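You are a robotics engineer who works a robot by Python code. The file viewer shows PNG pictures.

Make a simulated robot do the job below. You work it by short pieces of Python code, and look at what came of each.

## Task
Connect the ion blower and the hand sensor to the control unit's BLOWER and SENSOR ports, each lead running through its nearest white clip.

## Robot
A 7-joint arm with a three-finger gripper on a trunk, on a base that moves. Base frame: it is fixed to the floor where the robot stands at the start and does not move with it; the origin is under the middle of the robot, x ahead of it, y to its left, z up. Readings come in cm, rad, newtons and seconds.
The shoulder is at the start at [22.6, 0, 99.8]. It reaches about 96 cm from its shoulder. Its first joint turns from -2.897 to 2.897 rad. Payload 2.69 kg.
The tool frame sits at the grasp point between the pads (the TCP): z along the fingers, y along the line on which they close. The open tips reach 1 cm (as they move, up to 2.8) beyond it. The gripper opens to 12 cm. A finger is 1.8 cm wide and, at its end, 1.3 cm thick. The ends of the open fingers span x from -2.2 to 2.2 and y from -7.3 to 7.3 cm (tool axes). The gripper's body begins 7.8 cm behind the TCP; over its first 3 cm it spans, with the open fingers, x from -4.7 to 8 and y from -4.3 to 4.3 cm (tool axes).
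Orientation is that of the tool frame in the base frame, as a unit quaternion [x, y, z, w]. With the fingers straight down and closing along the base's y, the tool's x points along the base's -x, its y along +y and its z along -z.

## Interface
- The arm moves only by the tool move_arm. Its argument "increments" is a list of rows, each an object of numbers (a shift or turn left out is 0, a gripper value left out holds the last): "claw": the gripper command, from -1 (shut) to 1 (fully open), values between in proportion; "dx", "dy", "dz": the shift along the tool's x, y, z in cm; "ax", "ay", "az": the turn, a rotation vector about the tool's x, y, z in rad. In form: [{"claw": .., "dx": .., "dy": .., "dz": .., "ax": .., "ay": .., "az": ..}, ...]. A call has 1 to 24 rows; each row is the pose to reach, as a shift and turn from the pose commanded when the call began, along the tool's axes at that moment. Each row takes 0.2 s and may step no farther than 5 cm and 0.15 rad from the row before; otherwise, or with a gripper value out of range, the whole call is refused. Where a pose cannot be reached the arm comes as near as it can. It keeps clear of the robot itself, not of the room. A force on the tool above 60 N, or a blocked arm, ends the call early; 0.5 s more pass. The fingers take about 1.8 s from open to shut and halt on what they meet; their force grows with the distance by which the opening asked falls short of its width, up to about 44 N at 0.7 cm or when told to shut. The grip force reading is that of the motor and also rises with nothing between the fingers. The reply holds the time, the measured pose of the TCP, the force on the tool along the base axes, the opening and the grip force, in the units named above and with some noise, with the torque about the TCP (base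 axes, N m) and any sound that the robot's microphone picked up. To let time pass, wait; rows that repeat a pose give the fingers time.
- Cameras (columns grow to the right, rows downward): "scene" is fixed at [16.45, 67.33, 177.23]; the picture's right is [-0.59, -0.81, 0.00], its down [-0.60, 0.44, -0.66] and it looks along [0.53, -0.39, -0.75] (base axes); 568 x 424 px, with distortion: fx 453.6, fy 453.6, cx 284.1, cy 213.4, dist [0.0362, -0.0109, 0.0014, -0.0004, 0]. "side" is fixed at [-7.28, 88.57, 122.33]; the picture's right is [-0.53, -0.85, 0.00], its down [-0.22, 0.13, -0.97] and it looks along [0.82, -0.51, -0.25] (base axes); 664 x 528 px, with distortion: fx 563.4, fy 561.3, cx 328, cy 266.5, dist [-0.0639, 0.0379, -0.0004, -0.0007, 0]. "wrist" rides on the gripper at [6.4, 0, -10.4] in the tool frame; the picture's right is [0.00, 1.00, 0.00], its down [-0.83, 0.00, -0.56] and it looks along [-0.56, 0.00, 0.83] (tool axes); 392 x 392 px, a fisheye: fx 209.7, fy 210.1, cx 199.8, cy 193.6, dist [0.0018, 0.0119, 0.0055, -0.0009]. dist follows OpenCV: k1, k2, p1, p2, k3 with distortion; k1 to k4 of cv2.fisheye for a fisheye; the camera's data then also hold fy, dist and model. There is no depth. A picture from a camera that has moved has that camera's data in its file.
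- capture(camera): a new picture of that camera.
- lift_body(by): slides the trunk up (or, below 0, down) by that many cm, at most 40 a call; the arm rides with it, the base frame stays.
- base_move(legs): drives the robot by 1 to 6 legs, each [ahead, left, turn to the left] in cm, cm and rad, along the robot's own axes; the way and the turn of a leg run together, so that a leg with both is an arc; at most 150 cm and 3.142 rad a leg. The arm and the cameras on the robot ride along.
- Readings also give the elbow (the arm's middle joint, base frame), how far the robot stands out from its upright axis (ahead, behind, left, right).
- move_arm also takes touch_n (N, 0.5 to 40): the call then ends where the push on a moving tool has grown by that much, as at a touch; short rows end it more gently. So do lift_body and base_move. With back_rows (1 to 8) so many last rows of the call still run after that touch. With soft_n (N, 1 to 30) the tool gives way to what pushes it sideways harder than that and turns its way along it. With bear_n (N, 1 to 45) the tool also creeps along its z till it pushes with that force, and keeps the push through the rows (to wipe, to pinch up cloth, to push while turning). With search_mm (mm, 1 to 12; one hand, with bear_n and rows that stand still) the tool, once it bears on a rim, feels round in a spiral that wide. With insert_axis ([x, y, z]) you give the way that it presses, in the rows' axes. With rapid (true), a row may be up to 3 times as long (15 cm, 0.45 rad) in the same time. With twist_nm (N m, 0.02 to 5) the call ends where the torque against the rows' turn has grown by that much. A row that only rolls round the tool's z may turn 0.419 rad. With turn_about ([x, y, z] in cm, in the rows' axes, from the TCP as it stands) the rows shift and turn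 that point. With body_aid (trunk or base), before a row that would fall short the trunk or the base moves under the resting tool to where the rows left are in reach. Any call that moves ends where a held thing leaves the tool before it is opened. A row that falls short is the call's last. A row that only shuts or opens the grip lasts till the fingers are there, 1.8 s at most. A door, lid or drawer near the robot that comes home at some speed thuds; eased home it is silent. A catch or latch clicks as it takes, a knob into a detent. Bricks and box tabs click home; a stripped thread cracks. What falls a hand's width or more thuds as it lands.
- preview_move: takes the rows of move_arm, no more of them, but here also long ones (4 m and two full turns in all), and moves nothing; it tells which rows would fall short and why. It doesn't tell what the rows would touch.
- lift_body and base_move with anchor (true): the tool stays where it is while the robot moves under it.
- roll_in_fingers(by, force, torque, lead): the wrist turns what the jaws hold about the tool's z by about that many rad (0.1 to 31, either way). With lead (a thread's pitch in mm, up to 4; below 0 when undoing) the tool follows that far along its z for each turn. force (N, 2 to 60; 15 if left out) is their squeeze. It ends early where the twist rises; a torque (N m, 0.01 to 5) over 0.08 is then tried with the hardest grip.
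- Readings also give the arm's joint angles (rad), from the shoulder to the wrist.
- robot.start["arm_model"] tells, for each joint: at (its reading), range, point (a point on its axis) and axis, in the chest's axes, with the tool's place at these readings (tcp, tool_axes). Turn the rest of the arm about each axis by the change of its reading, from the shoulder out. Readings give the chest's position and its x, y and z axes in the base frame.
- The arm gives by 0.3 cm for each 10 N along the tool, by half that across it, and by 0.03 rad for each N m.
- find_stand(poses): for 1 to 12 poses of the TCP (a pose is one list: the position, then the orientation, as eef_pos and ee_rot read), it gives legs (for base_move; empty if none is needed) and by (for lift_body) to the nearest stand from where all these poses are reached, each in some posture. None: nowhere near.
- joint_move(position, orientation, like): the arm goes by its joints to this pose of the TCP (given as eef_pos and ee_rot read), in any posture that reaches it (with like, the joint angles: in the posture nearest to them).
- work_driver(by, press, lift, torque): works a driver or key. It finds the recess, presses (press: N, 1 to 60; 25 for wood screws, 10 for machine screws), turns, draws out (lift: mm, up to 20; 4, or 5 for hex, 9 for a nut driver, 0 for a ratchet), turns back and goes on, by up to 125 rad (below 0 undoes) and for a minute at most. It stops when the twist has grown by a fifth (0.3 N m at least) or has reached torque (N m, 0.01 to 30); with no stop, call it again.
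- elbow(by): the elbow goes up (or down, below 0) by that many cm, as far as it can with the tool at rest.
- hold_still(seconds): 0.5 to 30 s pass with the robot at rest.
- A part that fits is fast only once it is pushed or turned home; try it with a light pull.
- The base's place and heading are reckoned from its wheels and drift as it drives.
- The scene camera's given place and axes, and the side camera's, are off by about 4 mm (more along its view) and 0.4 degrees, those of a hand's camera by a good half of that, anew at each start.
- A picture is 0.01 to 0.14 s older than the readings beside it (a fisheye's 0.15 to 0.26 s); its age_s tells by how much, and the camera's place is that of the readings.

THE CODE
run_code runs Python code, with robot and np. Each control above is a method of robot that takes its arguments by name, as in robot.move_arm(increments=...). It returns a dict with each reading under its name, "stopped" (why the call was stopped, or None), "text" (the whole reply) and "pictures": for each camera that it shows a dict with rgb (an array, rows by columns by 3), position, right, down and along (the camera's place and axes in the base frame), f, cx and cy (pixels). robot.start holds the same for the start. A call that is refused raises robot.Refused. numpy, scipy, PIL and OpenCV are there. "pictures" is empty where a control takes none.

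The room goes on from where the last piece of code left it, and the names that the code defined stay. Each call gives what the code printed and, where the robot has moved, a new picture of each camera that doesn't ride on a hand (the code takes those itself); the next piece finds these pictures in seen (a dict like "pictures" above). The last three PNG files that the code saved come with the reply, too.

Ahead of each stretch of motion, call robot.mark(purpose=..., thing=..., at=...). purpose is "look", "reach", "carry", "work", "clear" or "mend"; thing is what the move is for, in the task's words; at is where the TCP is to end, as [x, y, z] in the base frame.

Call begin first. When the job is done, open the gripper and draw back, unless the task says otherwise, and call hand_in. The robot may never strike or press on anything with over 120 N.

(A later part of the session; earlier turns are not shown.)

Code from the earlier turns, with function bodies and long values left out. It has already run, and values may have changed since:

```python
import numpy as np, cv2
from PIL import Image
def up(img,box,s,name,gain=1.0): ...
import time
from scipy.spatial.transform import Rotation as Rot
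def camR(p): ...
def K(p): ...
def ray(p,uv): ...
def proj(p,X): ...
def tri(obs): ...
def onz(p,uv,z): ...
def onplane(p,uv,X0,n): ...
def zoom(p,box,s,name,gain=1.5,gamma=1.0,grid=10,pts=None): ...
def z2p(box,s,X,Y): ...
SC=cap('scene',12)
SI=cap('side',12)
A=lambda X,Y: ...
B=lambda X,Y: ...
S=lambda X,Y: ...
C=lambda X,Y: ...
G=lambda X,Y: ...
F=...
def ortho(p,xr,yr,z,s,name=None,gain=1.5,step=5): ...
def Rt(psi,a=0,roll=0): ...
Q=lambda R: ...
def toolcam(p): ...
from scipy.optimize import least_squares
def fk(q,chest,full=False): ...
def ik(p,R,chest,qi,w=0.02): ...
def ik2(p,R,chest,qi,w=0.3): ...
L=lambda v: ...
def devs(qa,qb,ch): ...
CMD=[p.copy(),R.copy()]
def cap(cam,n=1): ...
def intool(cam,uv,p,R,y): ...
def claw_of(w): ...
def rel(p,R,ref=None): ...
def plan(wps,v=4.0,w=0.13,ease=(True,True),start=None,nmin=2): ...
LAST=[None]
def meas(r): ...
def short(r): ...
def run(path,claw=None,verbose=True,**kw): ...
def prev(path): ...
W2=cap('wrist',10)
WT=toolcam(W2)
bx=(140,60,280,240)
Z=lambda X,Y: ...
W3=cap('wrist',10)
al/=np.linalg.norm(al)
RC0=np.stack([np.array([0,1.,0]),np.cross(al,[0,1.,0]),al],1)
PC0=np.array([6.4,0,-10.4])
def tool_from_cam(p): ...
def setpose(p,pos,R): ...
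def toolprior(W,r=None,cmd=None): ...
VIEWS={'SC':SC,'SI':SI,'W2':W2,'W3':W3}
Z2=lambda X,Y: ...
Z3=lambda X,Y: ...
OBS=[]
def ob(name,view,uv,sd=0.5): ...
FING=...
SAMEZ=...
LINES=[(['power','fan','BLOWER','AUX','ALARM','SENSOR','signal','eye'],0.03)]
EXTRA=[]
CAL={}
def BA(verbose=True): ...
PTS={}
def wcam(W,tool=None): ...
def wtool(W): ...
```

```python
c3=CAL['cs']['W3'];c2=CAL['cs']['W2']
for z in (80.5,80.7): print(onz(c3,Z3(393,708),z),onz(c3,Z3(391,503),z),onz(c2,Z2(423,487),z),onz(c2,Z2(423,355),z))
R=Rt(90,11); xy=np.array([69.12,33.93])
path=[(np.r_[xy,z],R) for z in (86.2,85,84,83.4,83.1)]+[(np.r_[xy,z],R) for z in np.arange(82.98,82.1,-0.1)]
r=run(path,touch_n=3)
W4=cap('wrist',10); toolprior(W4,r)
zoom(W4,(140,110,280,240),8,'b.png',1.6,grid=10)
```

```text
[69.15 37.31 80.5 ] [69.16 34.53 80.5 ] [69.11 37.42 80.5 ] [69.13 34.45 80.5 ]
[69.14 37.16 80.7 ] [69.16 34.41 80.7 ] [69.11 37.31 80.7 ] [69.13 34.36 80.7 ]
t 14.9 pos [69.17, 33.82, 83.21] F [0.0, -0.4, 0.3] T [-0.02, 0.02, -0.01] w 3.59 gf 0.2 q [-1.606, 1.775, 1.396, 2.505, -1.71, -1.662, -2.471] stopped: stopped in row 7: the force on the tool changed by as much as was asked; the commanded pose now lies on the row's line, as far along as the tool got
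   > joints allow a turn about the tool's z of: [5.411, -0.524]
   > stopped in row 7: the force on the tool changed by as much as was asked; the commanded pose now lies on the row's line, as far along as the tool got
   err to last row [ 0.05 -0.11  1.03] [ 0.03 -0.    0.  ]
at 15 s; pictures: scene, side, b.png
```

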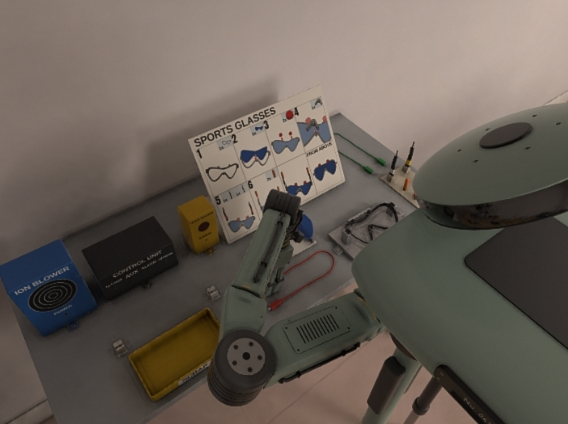

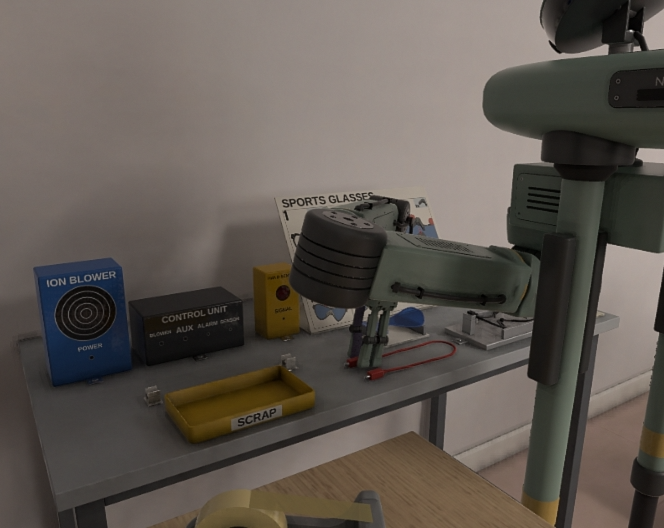

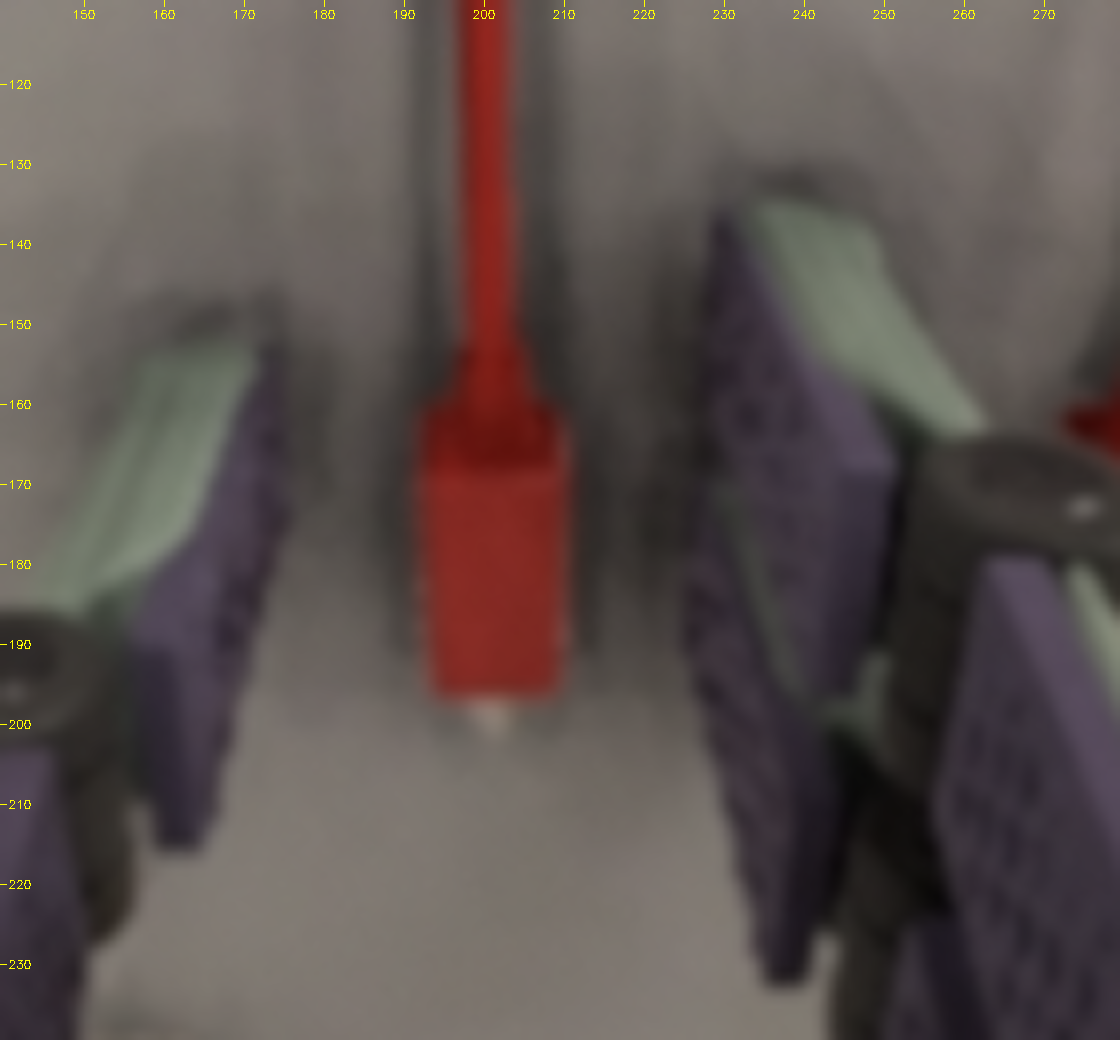

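```python
print(W4['tool'][0],tool_from_cam(W4)[0],W3['tool'][0],tool_from_cam(W3)[0],tool_from_cam(W2)[0])
Z4=lambda X,Y:z2p((140,110),8,X,Y)
c4=wcam(W4)
print(tri([(c3,Z3(393,708)),(c4,Z4(494,698))]),tri([(c3,Z3(391,503)),(c4,Z4(494,468))]))
for z in (80.7,81,81.2): print(onz(c4,Z4(494,698),z),onz(c4,Z4(494,468),z),onz(c4,Z4(415,470),z),onz(c4,Z4(571,470),z))
zoom(W4,(0,0,392,392),3,'a.png',1.3,grid=20)
SI4=cap('side',8); SC4=cap('scene',8)
tp,tR=W4['tool']
cor=[tp+tR@np.array(a) for a in [(2.2,3.1,2.8),(0.4,3.1,2.8),(-0.4,3.1,2.8),(-2.2,3.1,2.8),(-2.2,1.8,2.8),(-0.9,-1.8,2.8),(-0.9,-3.1,2.8)]]
zoom(SI4,(335,330,405,390),16,'b.png',1.8,pts=proj(CAL['cs']['SI'],cor))
```

```text
[69.15 33.94 83.22] [69.13 34.06 83.23] [68.94 33.6  86.88] [68.88 33.69 86.77] [69.01 31.06 97.89]
(array([69.13, 36.12, 82.03]), [array([ 0., -0.]), array([-0.,  0.])]) (array([69.15, 33.72, 81.85]), [array([ 0., -0.]), array([-0.,  0.])])
[69.12 37.49 80.7 ] [69.14 34.62 80.7 ] [69.83 34.64 80.7 ] [68.47 34.64 80.7 ]
[69.12 37.18 81.  ] [69.14 34.39 81.  ] [69.81 34.41 81.  ] [68.49 34.4  81.  ]
[69.12 36.97 81.2 ] [69.14 34.23 81.2 ] [69.8  34.25 81.2 ] [68.5  34.25 81.2 ]
at 15 s; pictures: a.png, b.png
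```

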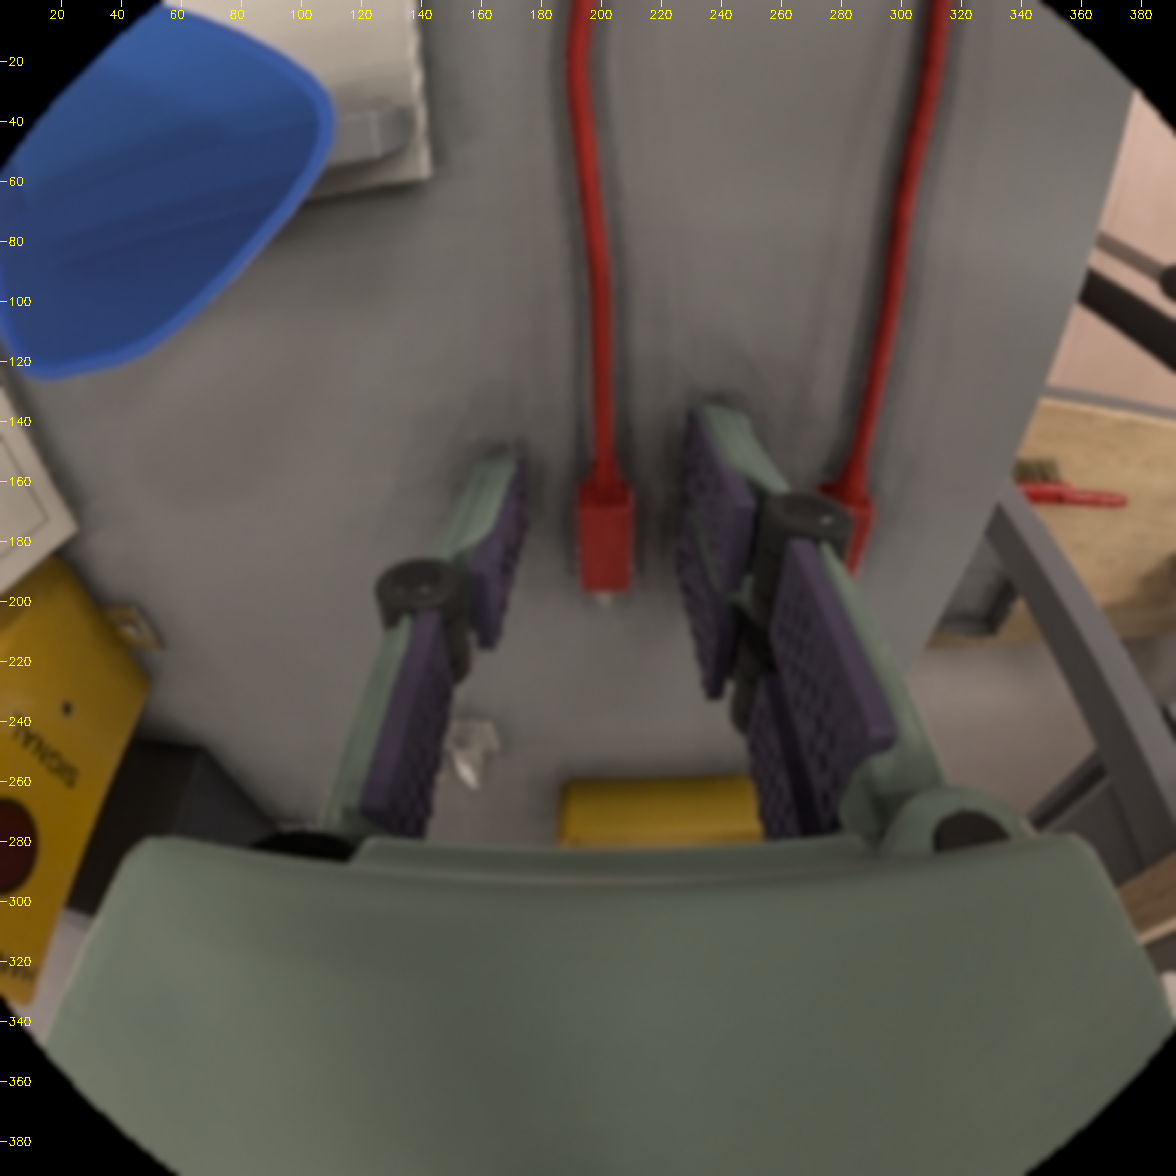

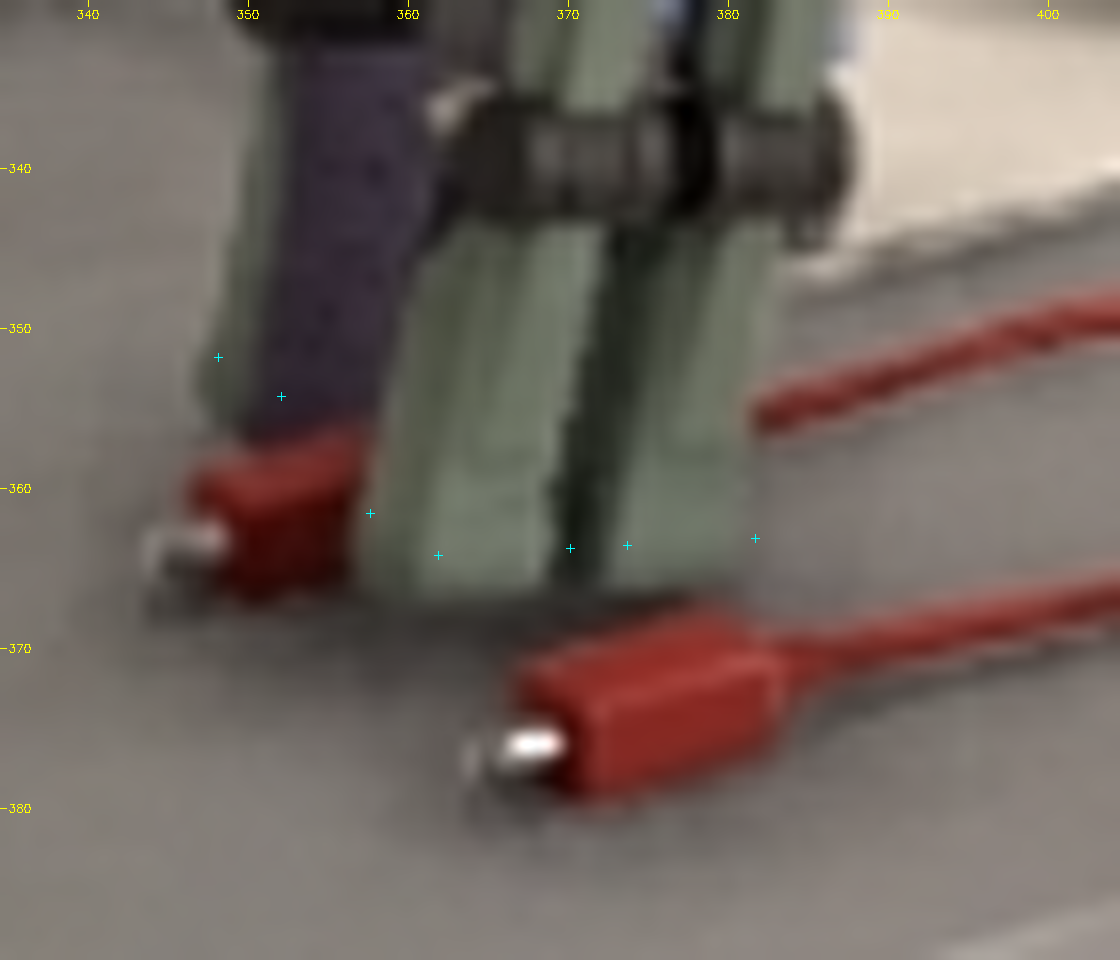

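```python
VIEWS['W4']=W4
ob('signal','W4',(22.2,235.8),0.3);ob('board_l','W4',(25.5,175.5));ob('lensplate','W4',(143.3,59));ob('se_bl','W4',(50,228),0.8)
ob('A_tf','W4',Z4(494,698),0.3);ob('A_tr','W4',Z4(494,468))
S4=lambda X,Y:z2p((335,330),16,X,Y)
for n,XY,c in [('f1',(418,603),(-2.2,3.1,2.8)),('f2',(548,598),(-0.4,3.1,2.8)),('f3',(605,596),(0.4,3.1,2.8)),('f4',(742,588),(2.2,3.1,2.8))]:
    PTS[n]=tp+tR@np.array(c); ob(n,'SI',S4(*XY),0.5)
    EXTRA.append((lambda n,X0: lambda Xs:(Xs[n]-X0)/0.1)(n,PTS[n].copy()))
EXTRA.append(lambda Xs:(np.mean([Xs[n][2] for n in SAMEZ[0][0]])-80.0)/0.07)
EXTRA.append(lambda Xs:(Xs['A_tf'][2]-80-2*(Xs['red1_tip'][2]-80))/0.1)
Xs=BA()
tp4,tR4=CAL['cs']['W4']['toolfit']
print('rel to TCP',Xs['A_tf']-tp4,Xs['A_tr']-tp4,Xs['red1_tip']-tp4)
```

```text
mount [ 0.07 -0.07 -0.13] [ 0.12 -0.11 -0.04] face yaw 0.33 rms 0.44
SC [ 0.08  0.14 -0.31] [-0.35  0.09  0.36]
SI [ 0.7  -0.37  0.13] [0.09 0.13 0.1 ]
W2 [-0.01  0.02 -0.03] [-0.    0.    0.04]
W3 [-0.01 -0.    0.21] [ 0.04 -0.09 -0.04]
W4 [ 0.02 -0.03 -0.05] [-0.03  0.06 -0.  ]
ALARM [87.74 55.98 83.81]  AUX [87.72 60.34 83.81]  A_tf [69.14 37.1  81.01]  A_tr [69.16 34.3  81.01]  BLOWER [87.69 64.7  83.81]  B_tr [63.29 34.16 81.01]  SENSOR [87.77 51.59 83.82]  bl_bl [87.8  82.84 79.94]  bl_br [87.96 70.13 79.98]  bl_tr [87.87 70.12 98.5 ]  board_l [85.63 35.08 80.41]  board_r [85.78 -6.45 80.35]  cu_bl [87.94 67.42 79.99]  cu_br [87.98 48.88 80.02]  cu_tr [88.17 48.75 88.99]  eye [87.84 40.26 89.19]  f1 [66.05 36.64 80.89]  f2 [66.06 34.89 80.53]  f3 [66.06 34.11 80.36]  f4 [66.03 32.31 80.02]  fan [87.63 76.52 91.7 ]  fix [61.4  10.76 79.97]  gr1_c [ 85.18 -15.36  80.53]  gr2_c [ 85.65 -21.36  80.47]  lensplate [72.44 27.16 80.02]  power [87.62 76.52 83.81]  red1_tip [69.13 37.95 80.52]  red2_tip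 [63.12 37.82 80.54]  se_bl [87.92 43.76 80.04]  se_br [88.02 36.58 80.01]  se_tl [87.98 43.77 93.66]  signal [87.82 40.25 83.8 ]
rel to TCP [-0.03  3.19 -2.16] [-0.01  0.4  -2.16] [-0.04  4.04 -2.65]
at 15 s; pictures: none, as the robot has not moved
```

```python
g=np.array([69.13,33.63,83.24]); R=Rt(90,11)
print(CMD[0])
CMD[0]=np.array([69.12,33.93,83.2]);CMD[1]=R
r=run([(g,R),(g,R)],claw=[claw_of(2.6),-1])
ims=[robot.capture(camera='wrist')['pictures']['wrist'] for i in range(3)]
time.sleep(0.5)
ims+=[robot.capture(camera='wrist')['pictures']['wrist'] for i in range(2)]
print([(i['age_s'],i['position']) for i in ims],[np.abs(i['rgb'].astype(float)-ims[-1]['rgb']).mean() for i in ims])
W5=cap('wrist',10); toolprior(W5,r,CMD)
zoom(W5,(140,110,280,240),8,'a.png',1.8,grid=10)
SI5=cap('side',8)
zoom(SI5,(335,330,405,390),16,'b.png',1.8)
```

```text
[69.17 33.82 83.21]
t 15.9 pos [69.04, 33.52, 83.25] F [-0.6, 0.4, 0.3] T [-0.01, -0.04, -0.02] w 1.3 gf 37.9 q [-1.599, 1.777, 1.391, 2.51, -1.717, -1.663, -2.485] stopped: None
   > joints allow a turn about the tool's z of: [5.411, -0.524]
   err to last row [-0.09 -0.11  0.01] [ 0.03 -0.    0.  ]
[(0.205, array([69.  , 25.28, 92.27])), (0.205, array([69.  , 25.28, 92.27])), (0.205, array([69.  , 25.28, 92.27])), (0.205, array([69.  , 25.28, 92.27])), (0.205, array([69.  , 25.28, 92.27]))] [np.float64(3.0656302061640983), np.float64(3.797645078439539), np.float64(3.3017449326669444), np.float64(0.9111698250728864), np.float64(0.0)]
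at 16 s; pictures: scene, side, a.png, b.png
```

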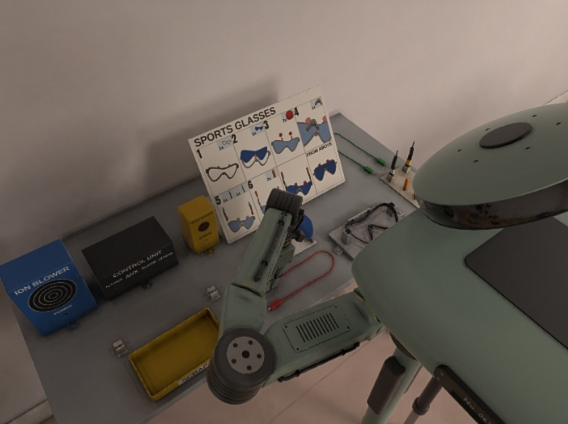

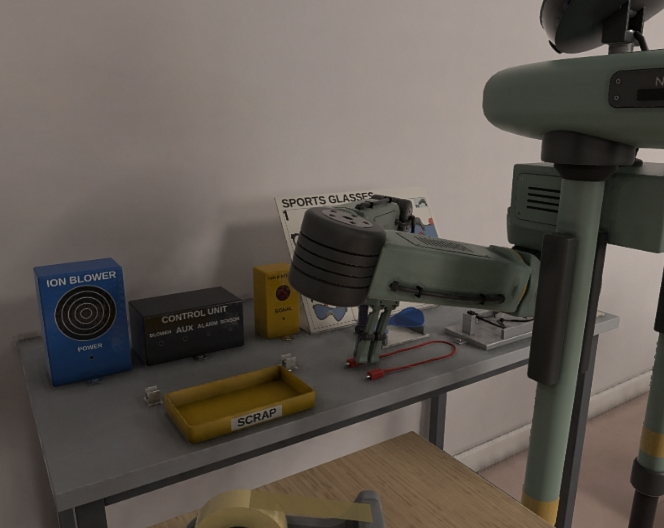

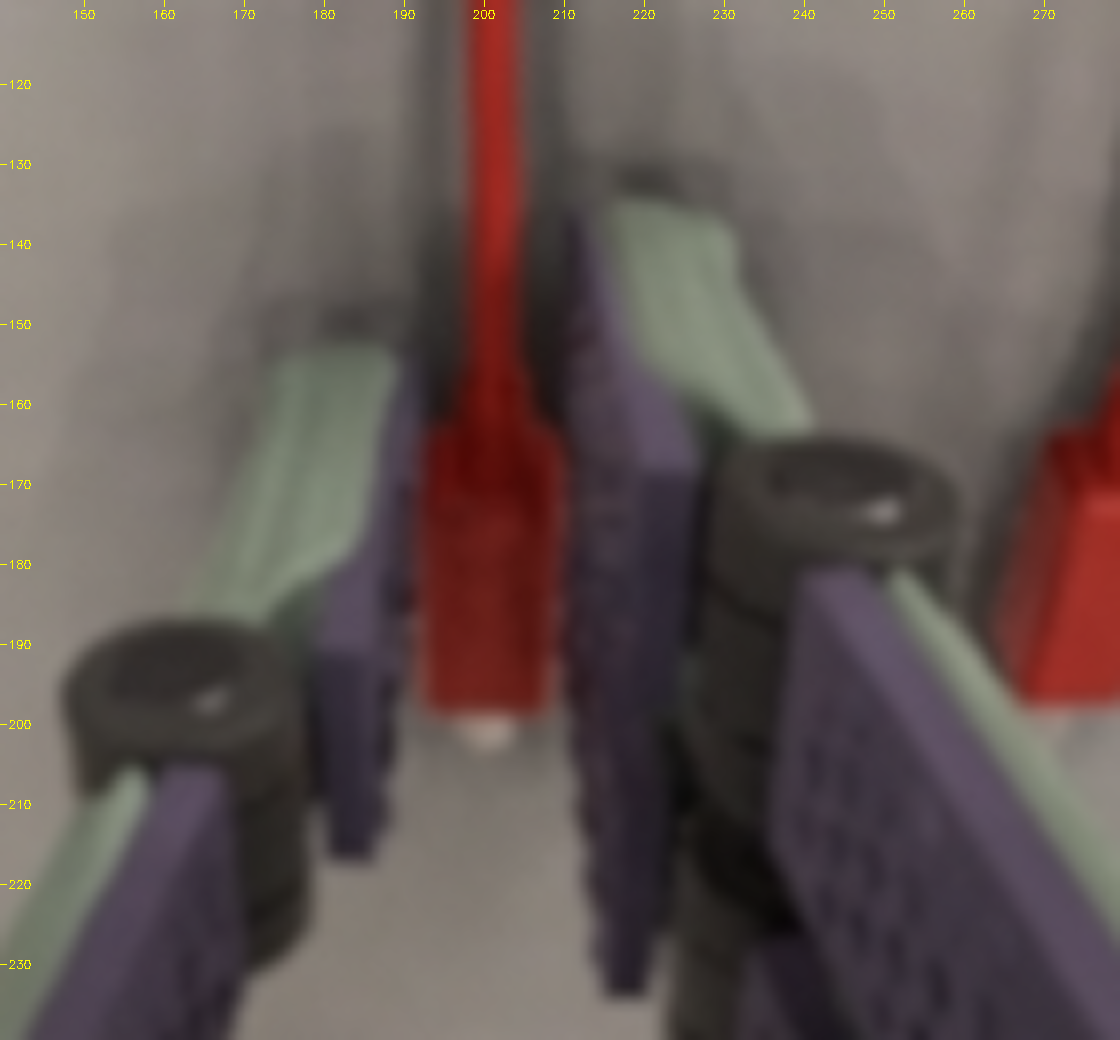

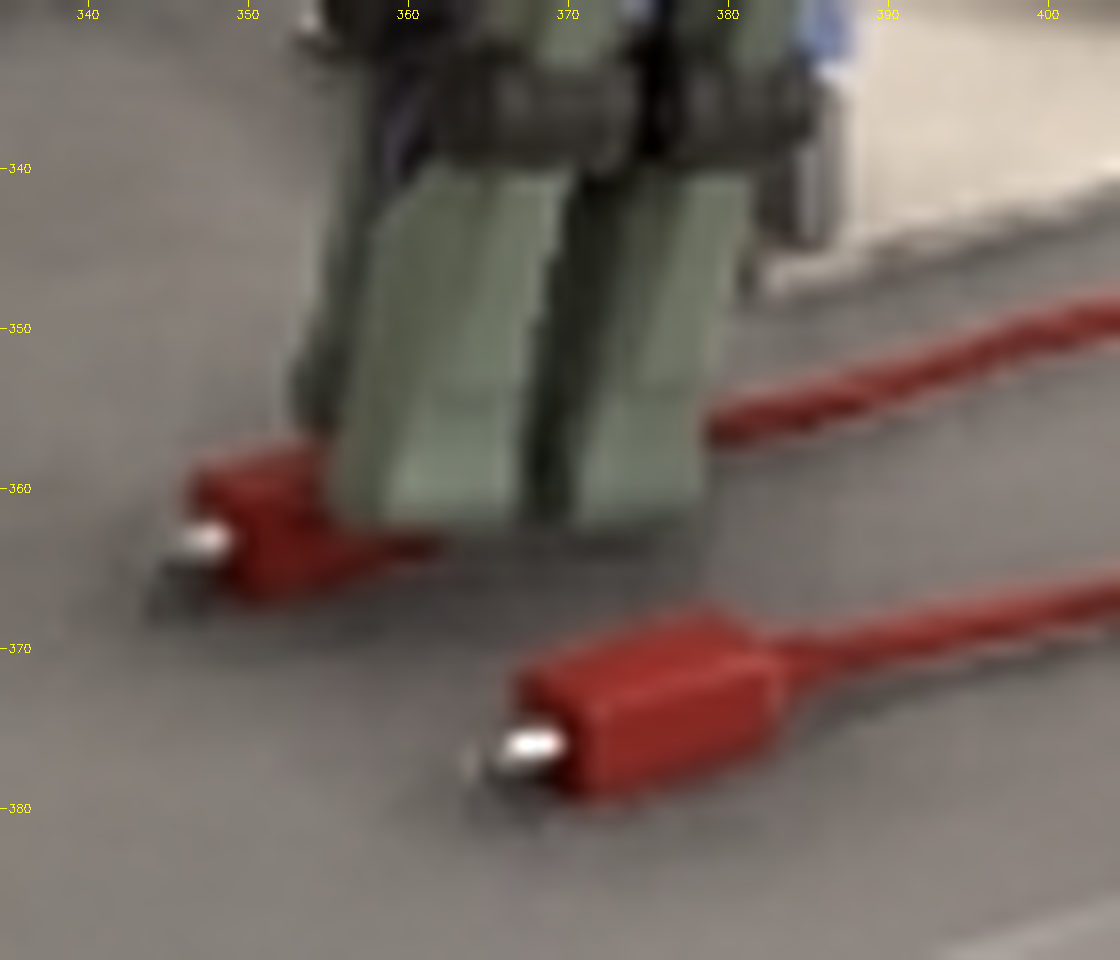

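```python
robot.mark(purpose="carry",thing="red lead's plug to the ion blower's POWER port",at=[84.2,76.5,86.5])
end=(np.array([80.8,76.5,86.5]),Rt(0.3,11))
path=plan([((69.2,34.8,88.5),Rt(90,11)),((70.3,47,93.5),Rt(78,11)),((73.5,65,92.5),Rt(38,11)),((78,75,88.3),Rt(6,11)),end],v=3.0,w=0.12)+[end]
print(len(path)); prev(path)
```

```text
21
every row is in reach
at 16 s; pictures: scene, side
```

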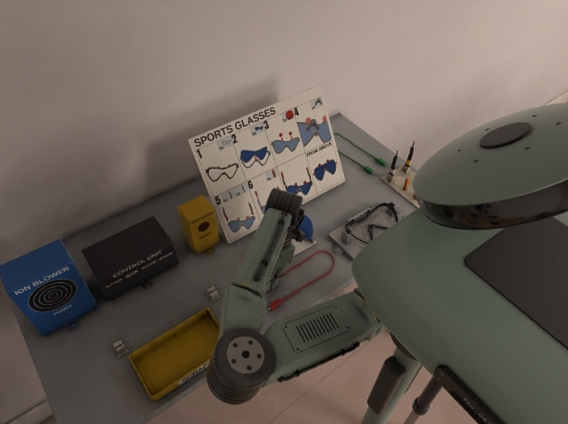

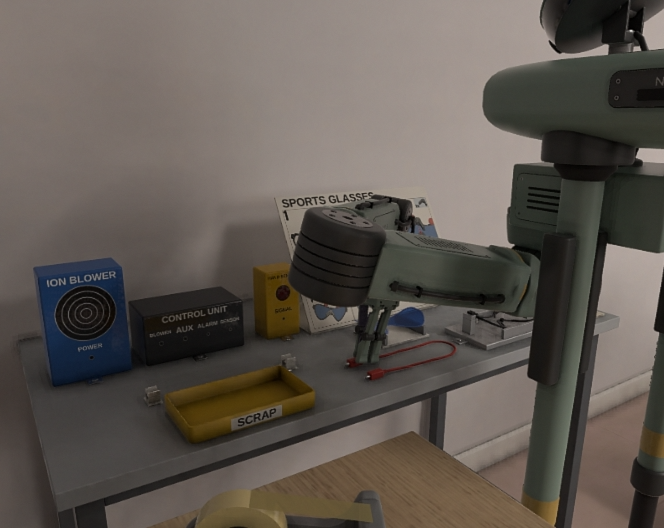

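```python
mid=(np.array([73.2,64,92.5]),Rt(36,11))
path=plan([((69.2,34.8,88.5),Rt(90,11)),((70.3,47,93.5),Rt(76,11)),mid],v=3.0,w=0.12)+[mid]
r=run(path)
W6=cap('wrist',10); toolprior(W6,r,CMD)
zoom(W6,(0,0,392,392),3,'a.png',1.4,grid=20)
```

```text
t 19.2 pos [73.19, 63.94, 92.55] F [0.9, 0.0, 0.3] T [0.01, 0.01, 0.0] w 1.3 gf 43.5 q [-1.845, 1.682, 1.26, 1.74, -1.639, -1.691, -0.538] stopped: None
   > joints allow a turn about the tool's z of: [3.491, -2.443]
   err to last row [-0.01 -0.06  0.05] [-0.06  0.   -0.19]
at 20 s; pictures: scene, side, a.png
```

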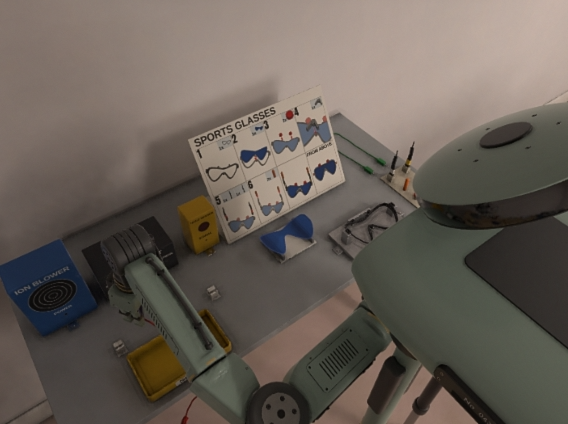

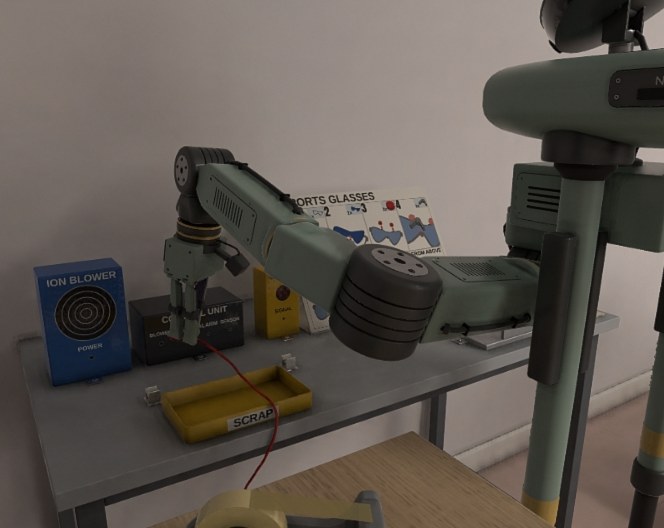

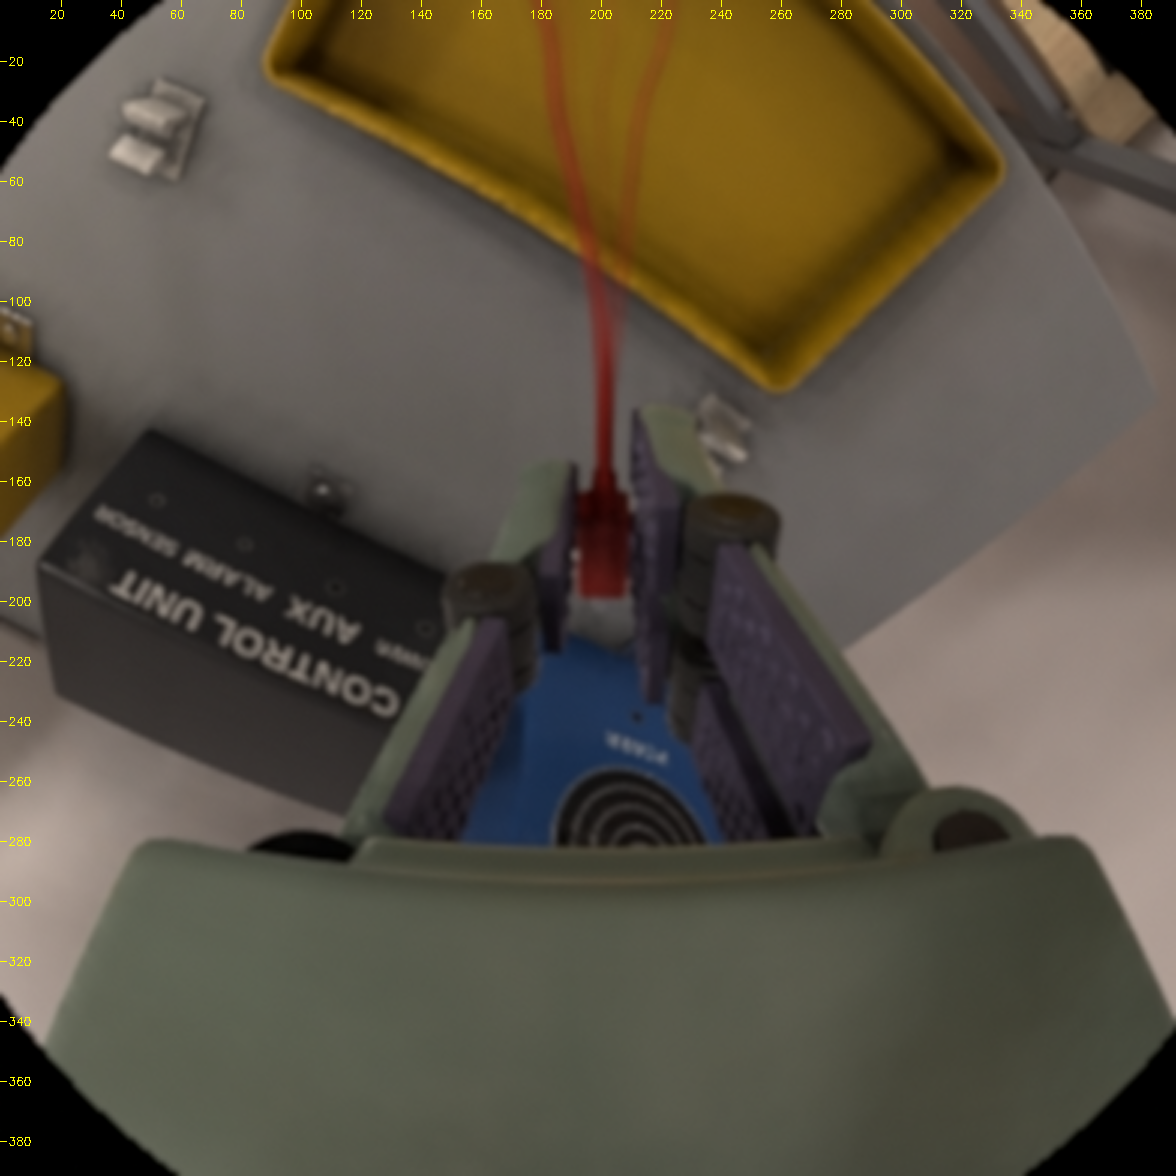

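```python
time.sleep(2)
fr=[robot.capture(camera='scene')['pictures']['scene'] for i in range(4)]
SC6=cap('scene',1);SI6=cap('side',1)
W6=cap('wrist',8); toolprior(W6,r,CMD)
zoom(SC6,(100,280,260,424),7,'a.png',1.6)
zoom(SI6,(140,300,340,528),5,'b.png',1.6)
zoom(W6,(0,0,392,392),3,'c.png',1.4,grid=20)
```

```text
at 25 s; pictures: a.png, b.png, c.png
```

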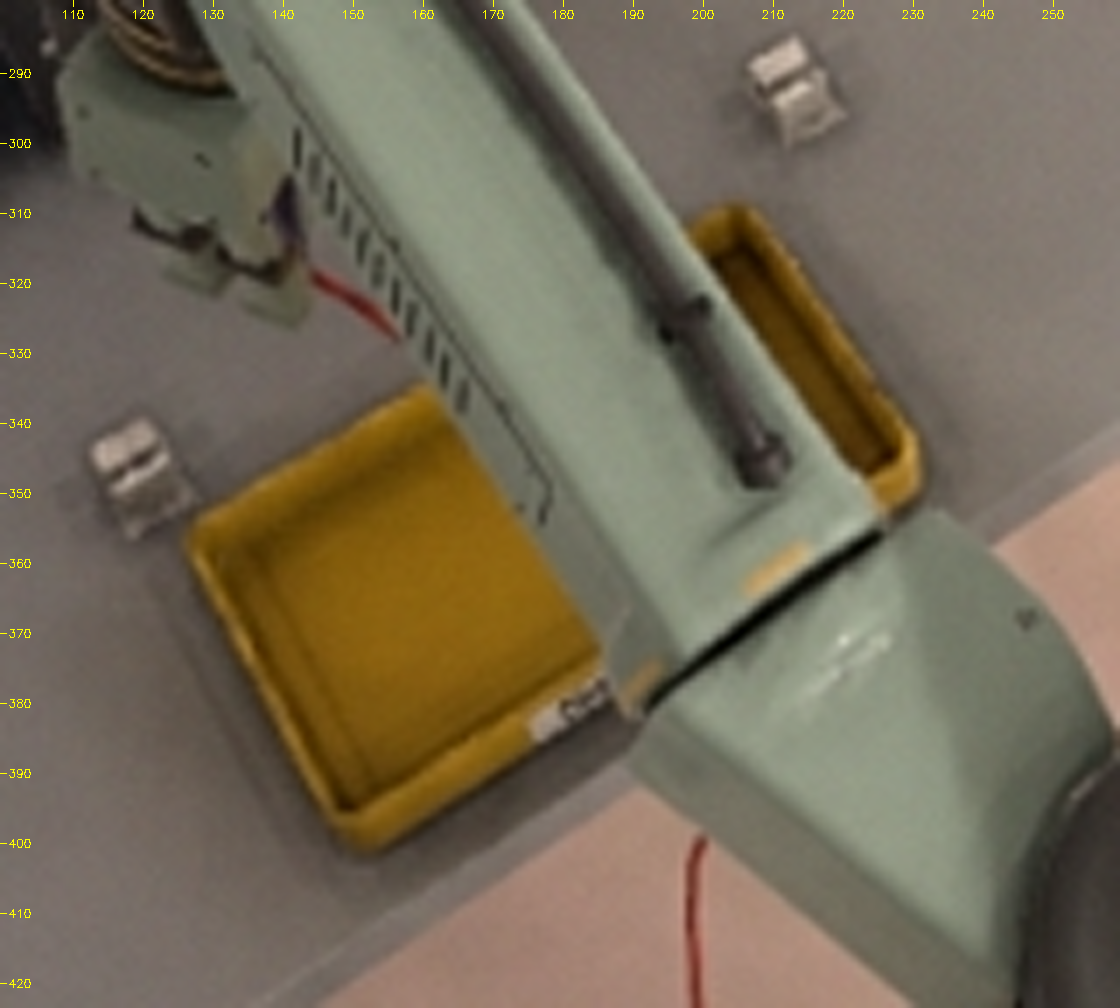

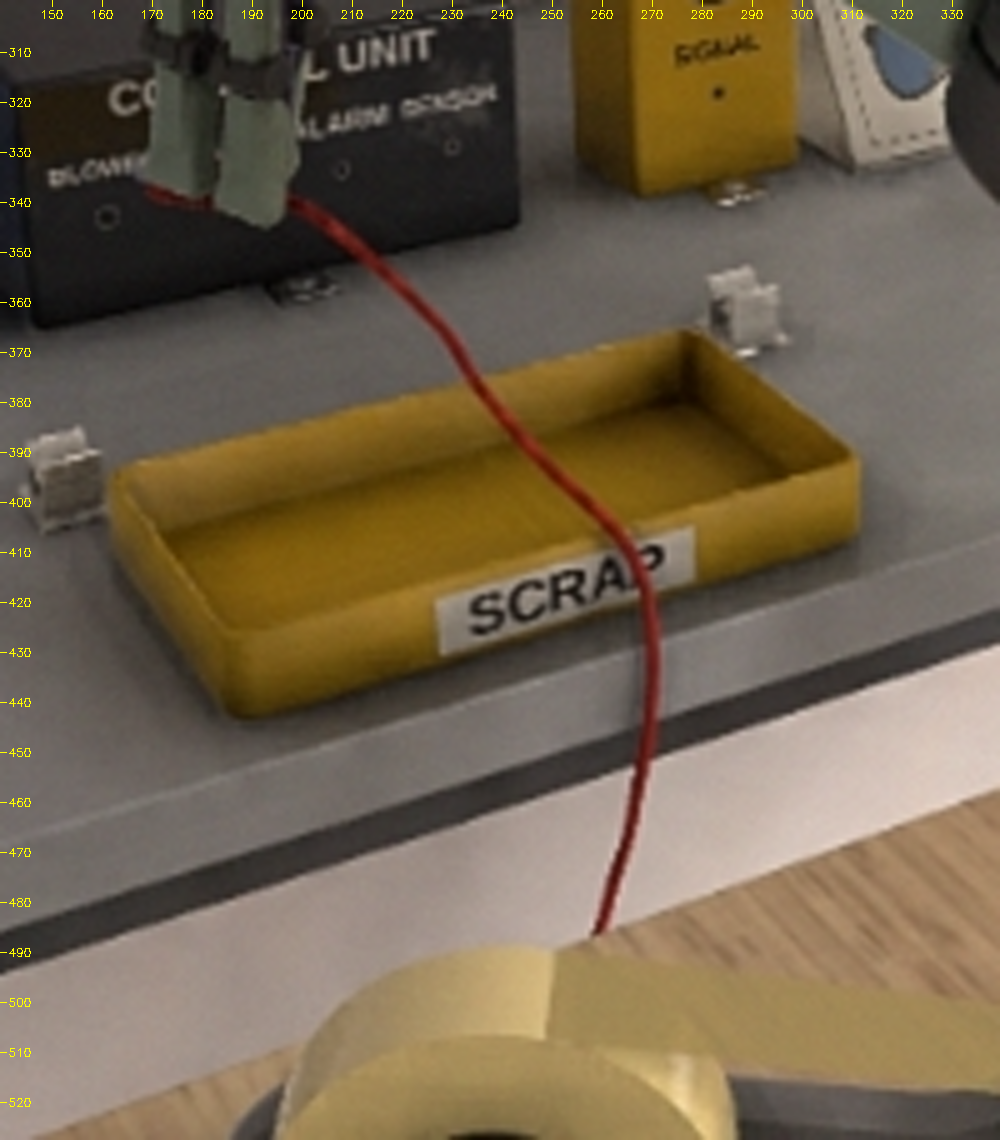

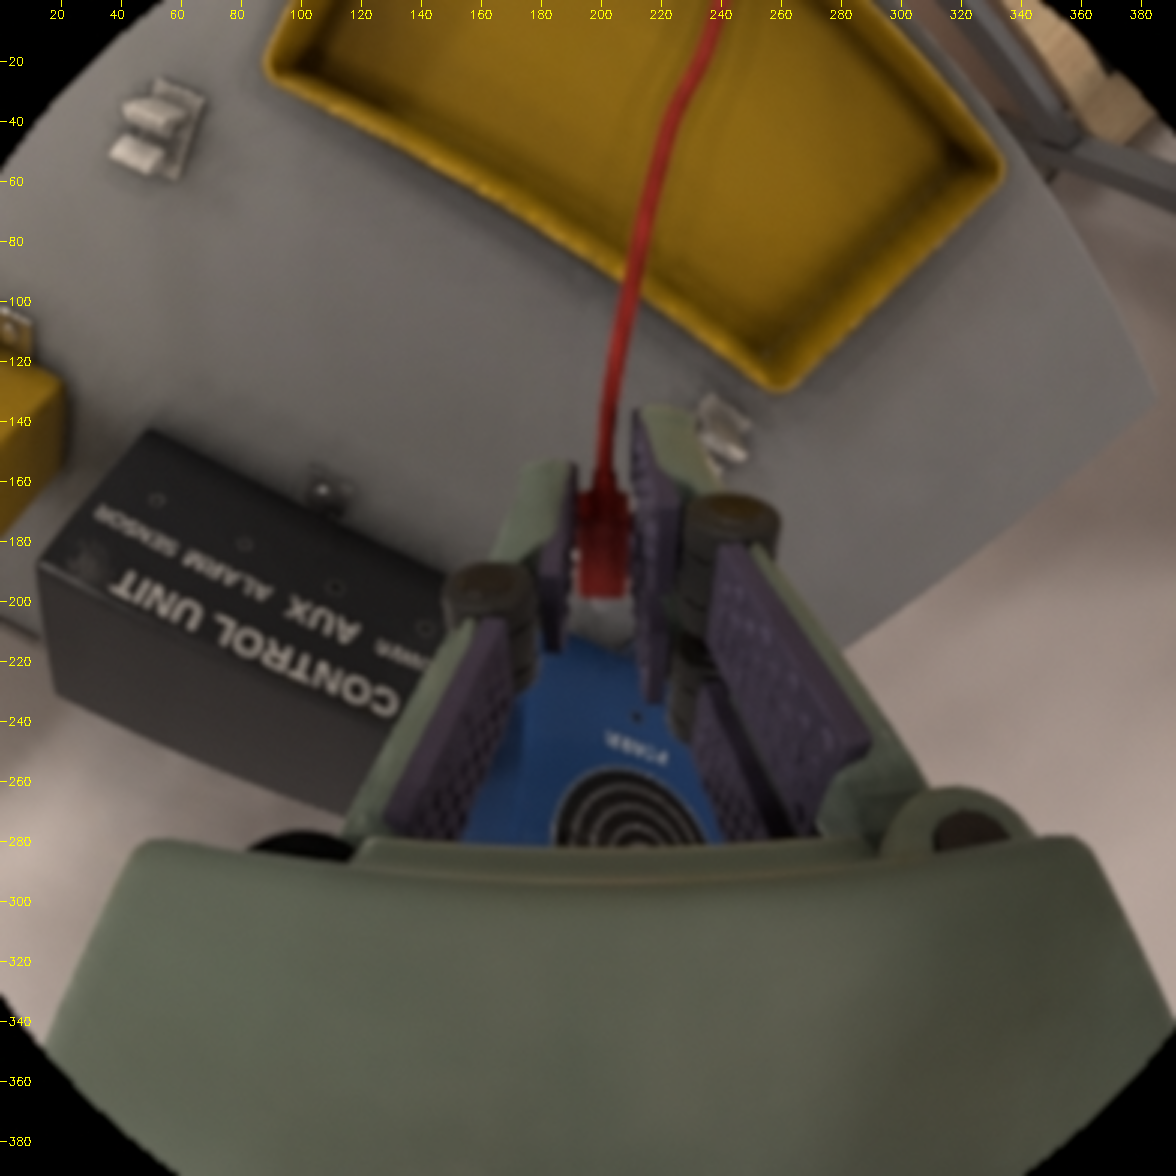

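```python
VIEWS['W6']=W6
zoom(W6,(25,15,80,70),18,'a.png',1.6,grid=5)
zoom(W6,(30,140,230,260),7,'b.png',2.6,0.9,grid=10)
SC6=cap('scene',4)
c=CAL['cs']['SC']
i0=ortho(dict(c,rgb=SC['rgb']),(55,82),(40,78),83,16); i1=ortho(dict(c,rgb=SC6['rgb']),(55,82),(40,78),83,16)
Image.fromarray(np.hstack([i0,i1])).save('c.png')
```

```text
at 29 s; pictures: a.png, b.png, c.png
```

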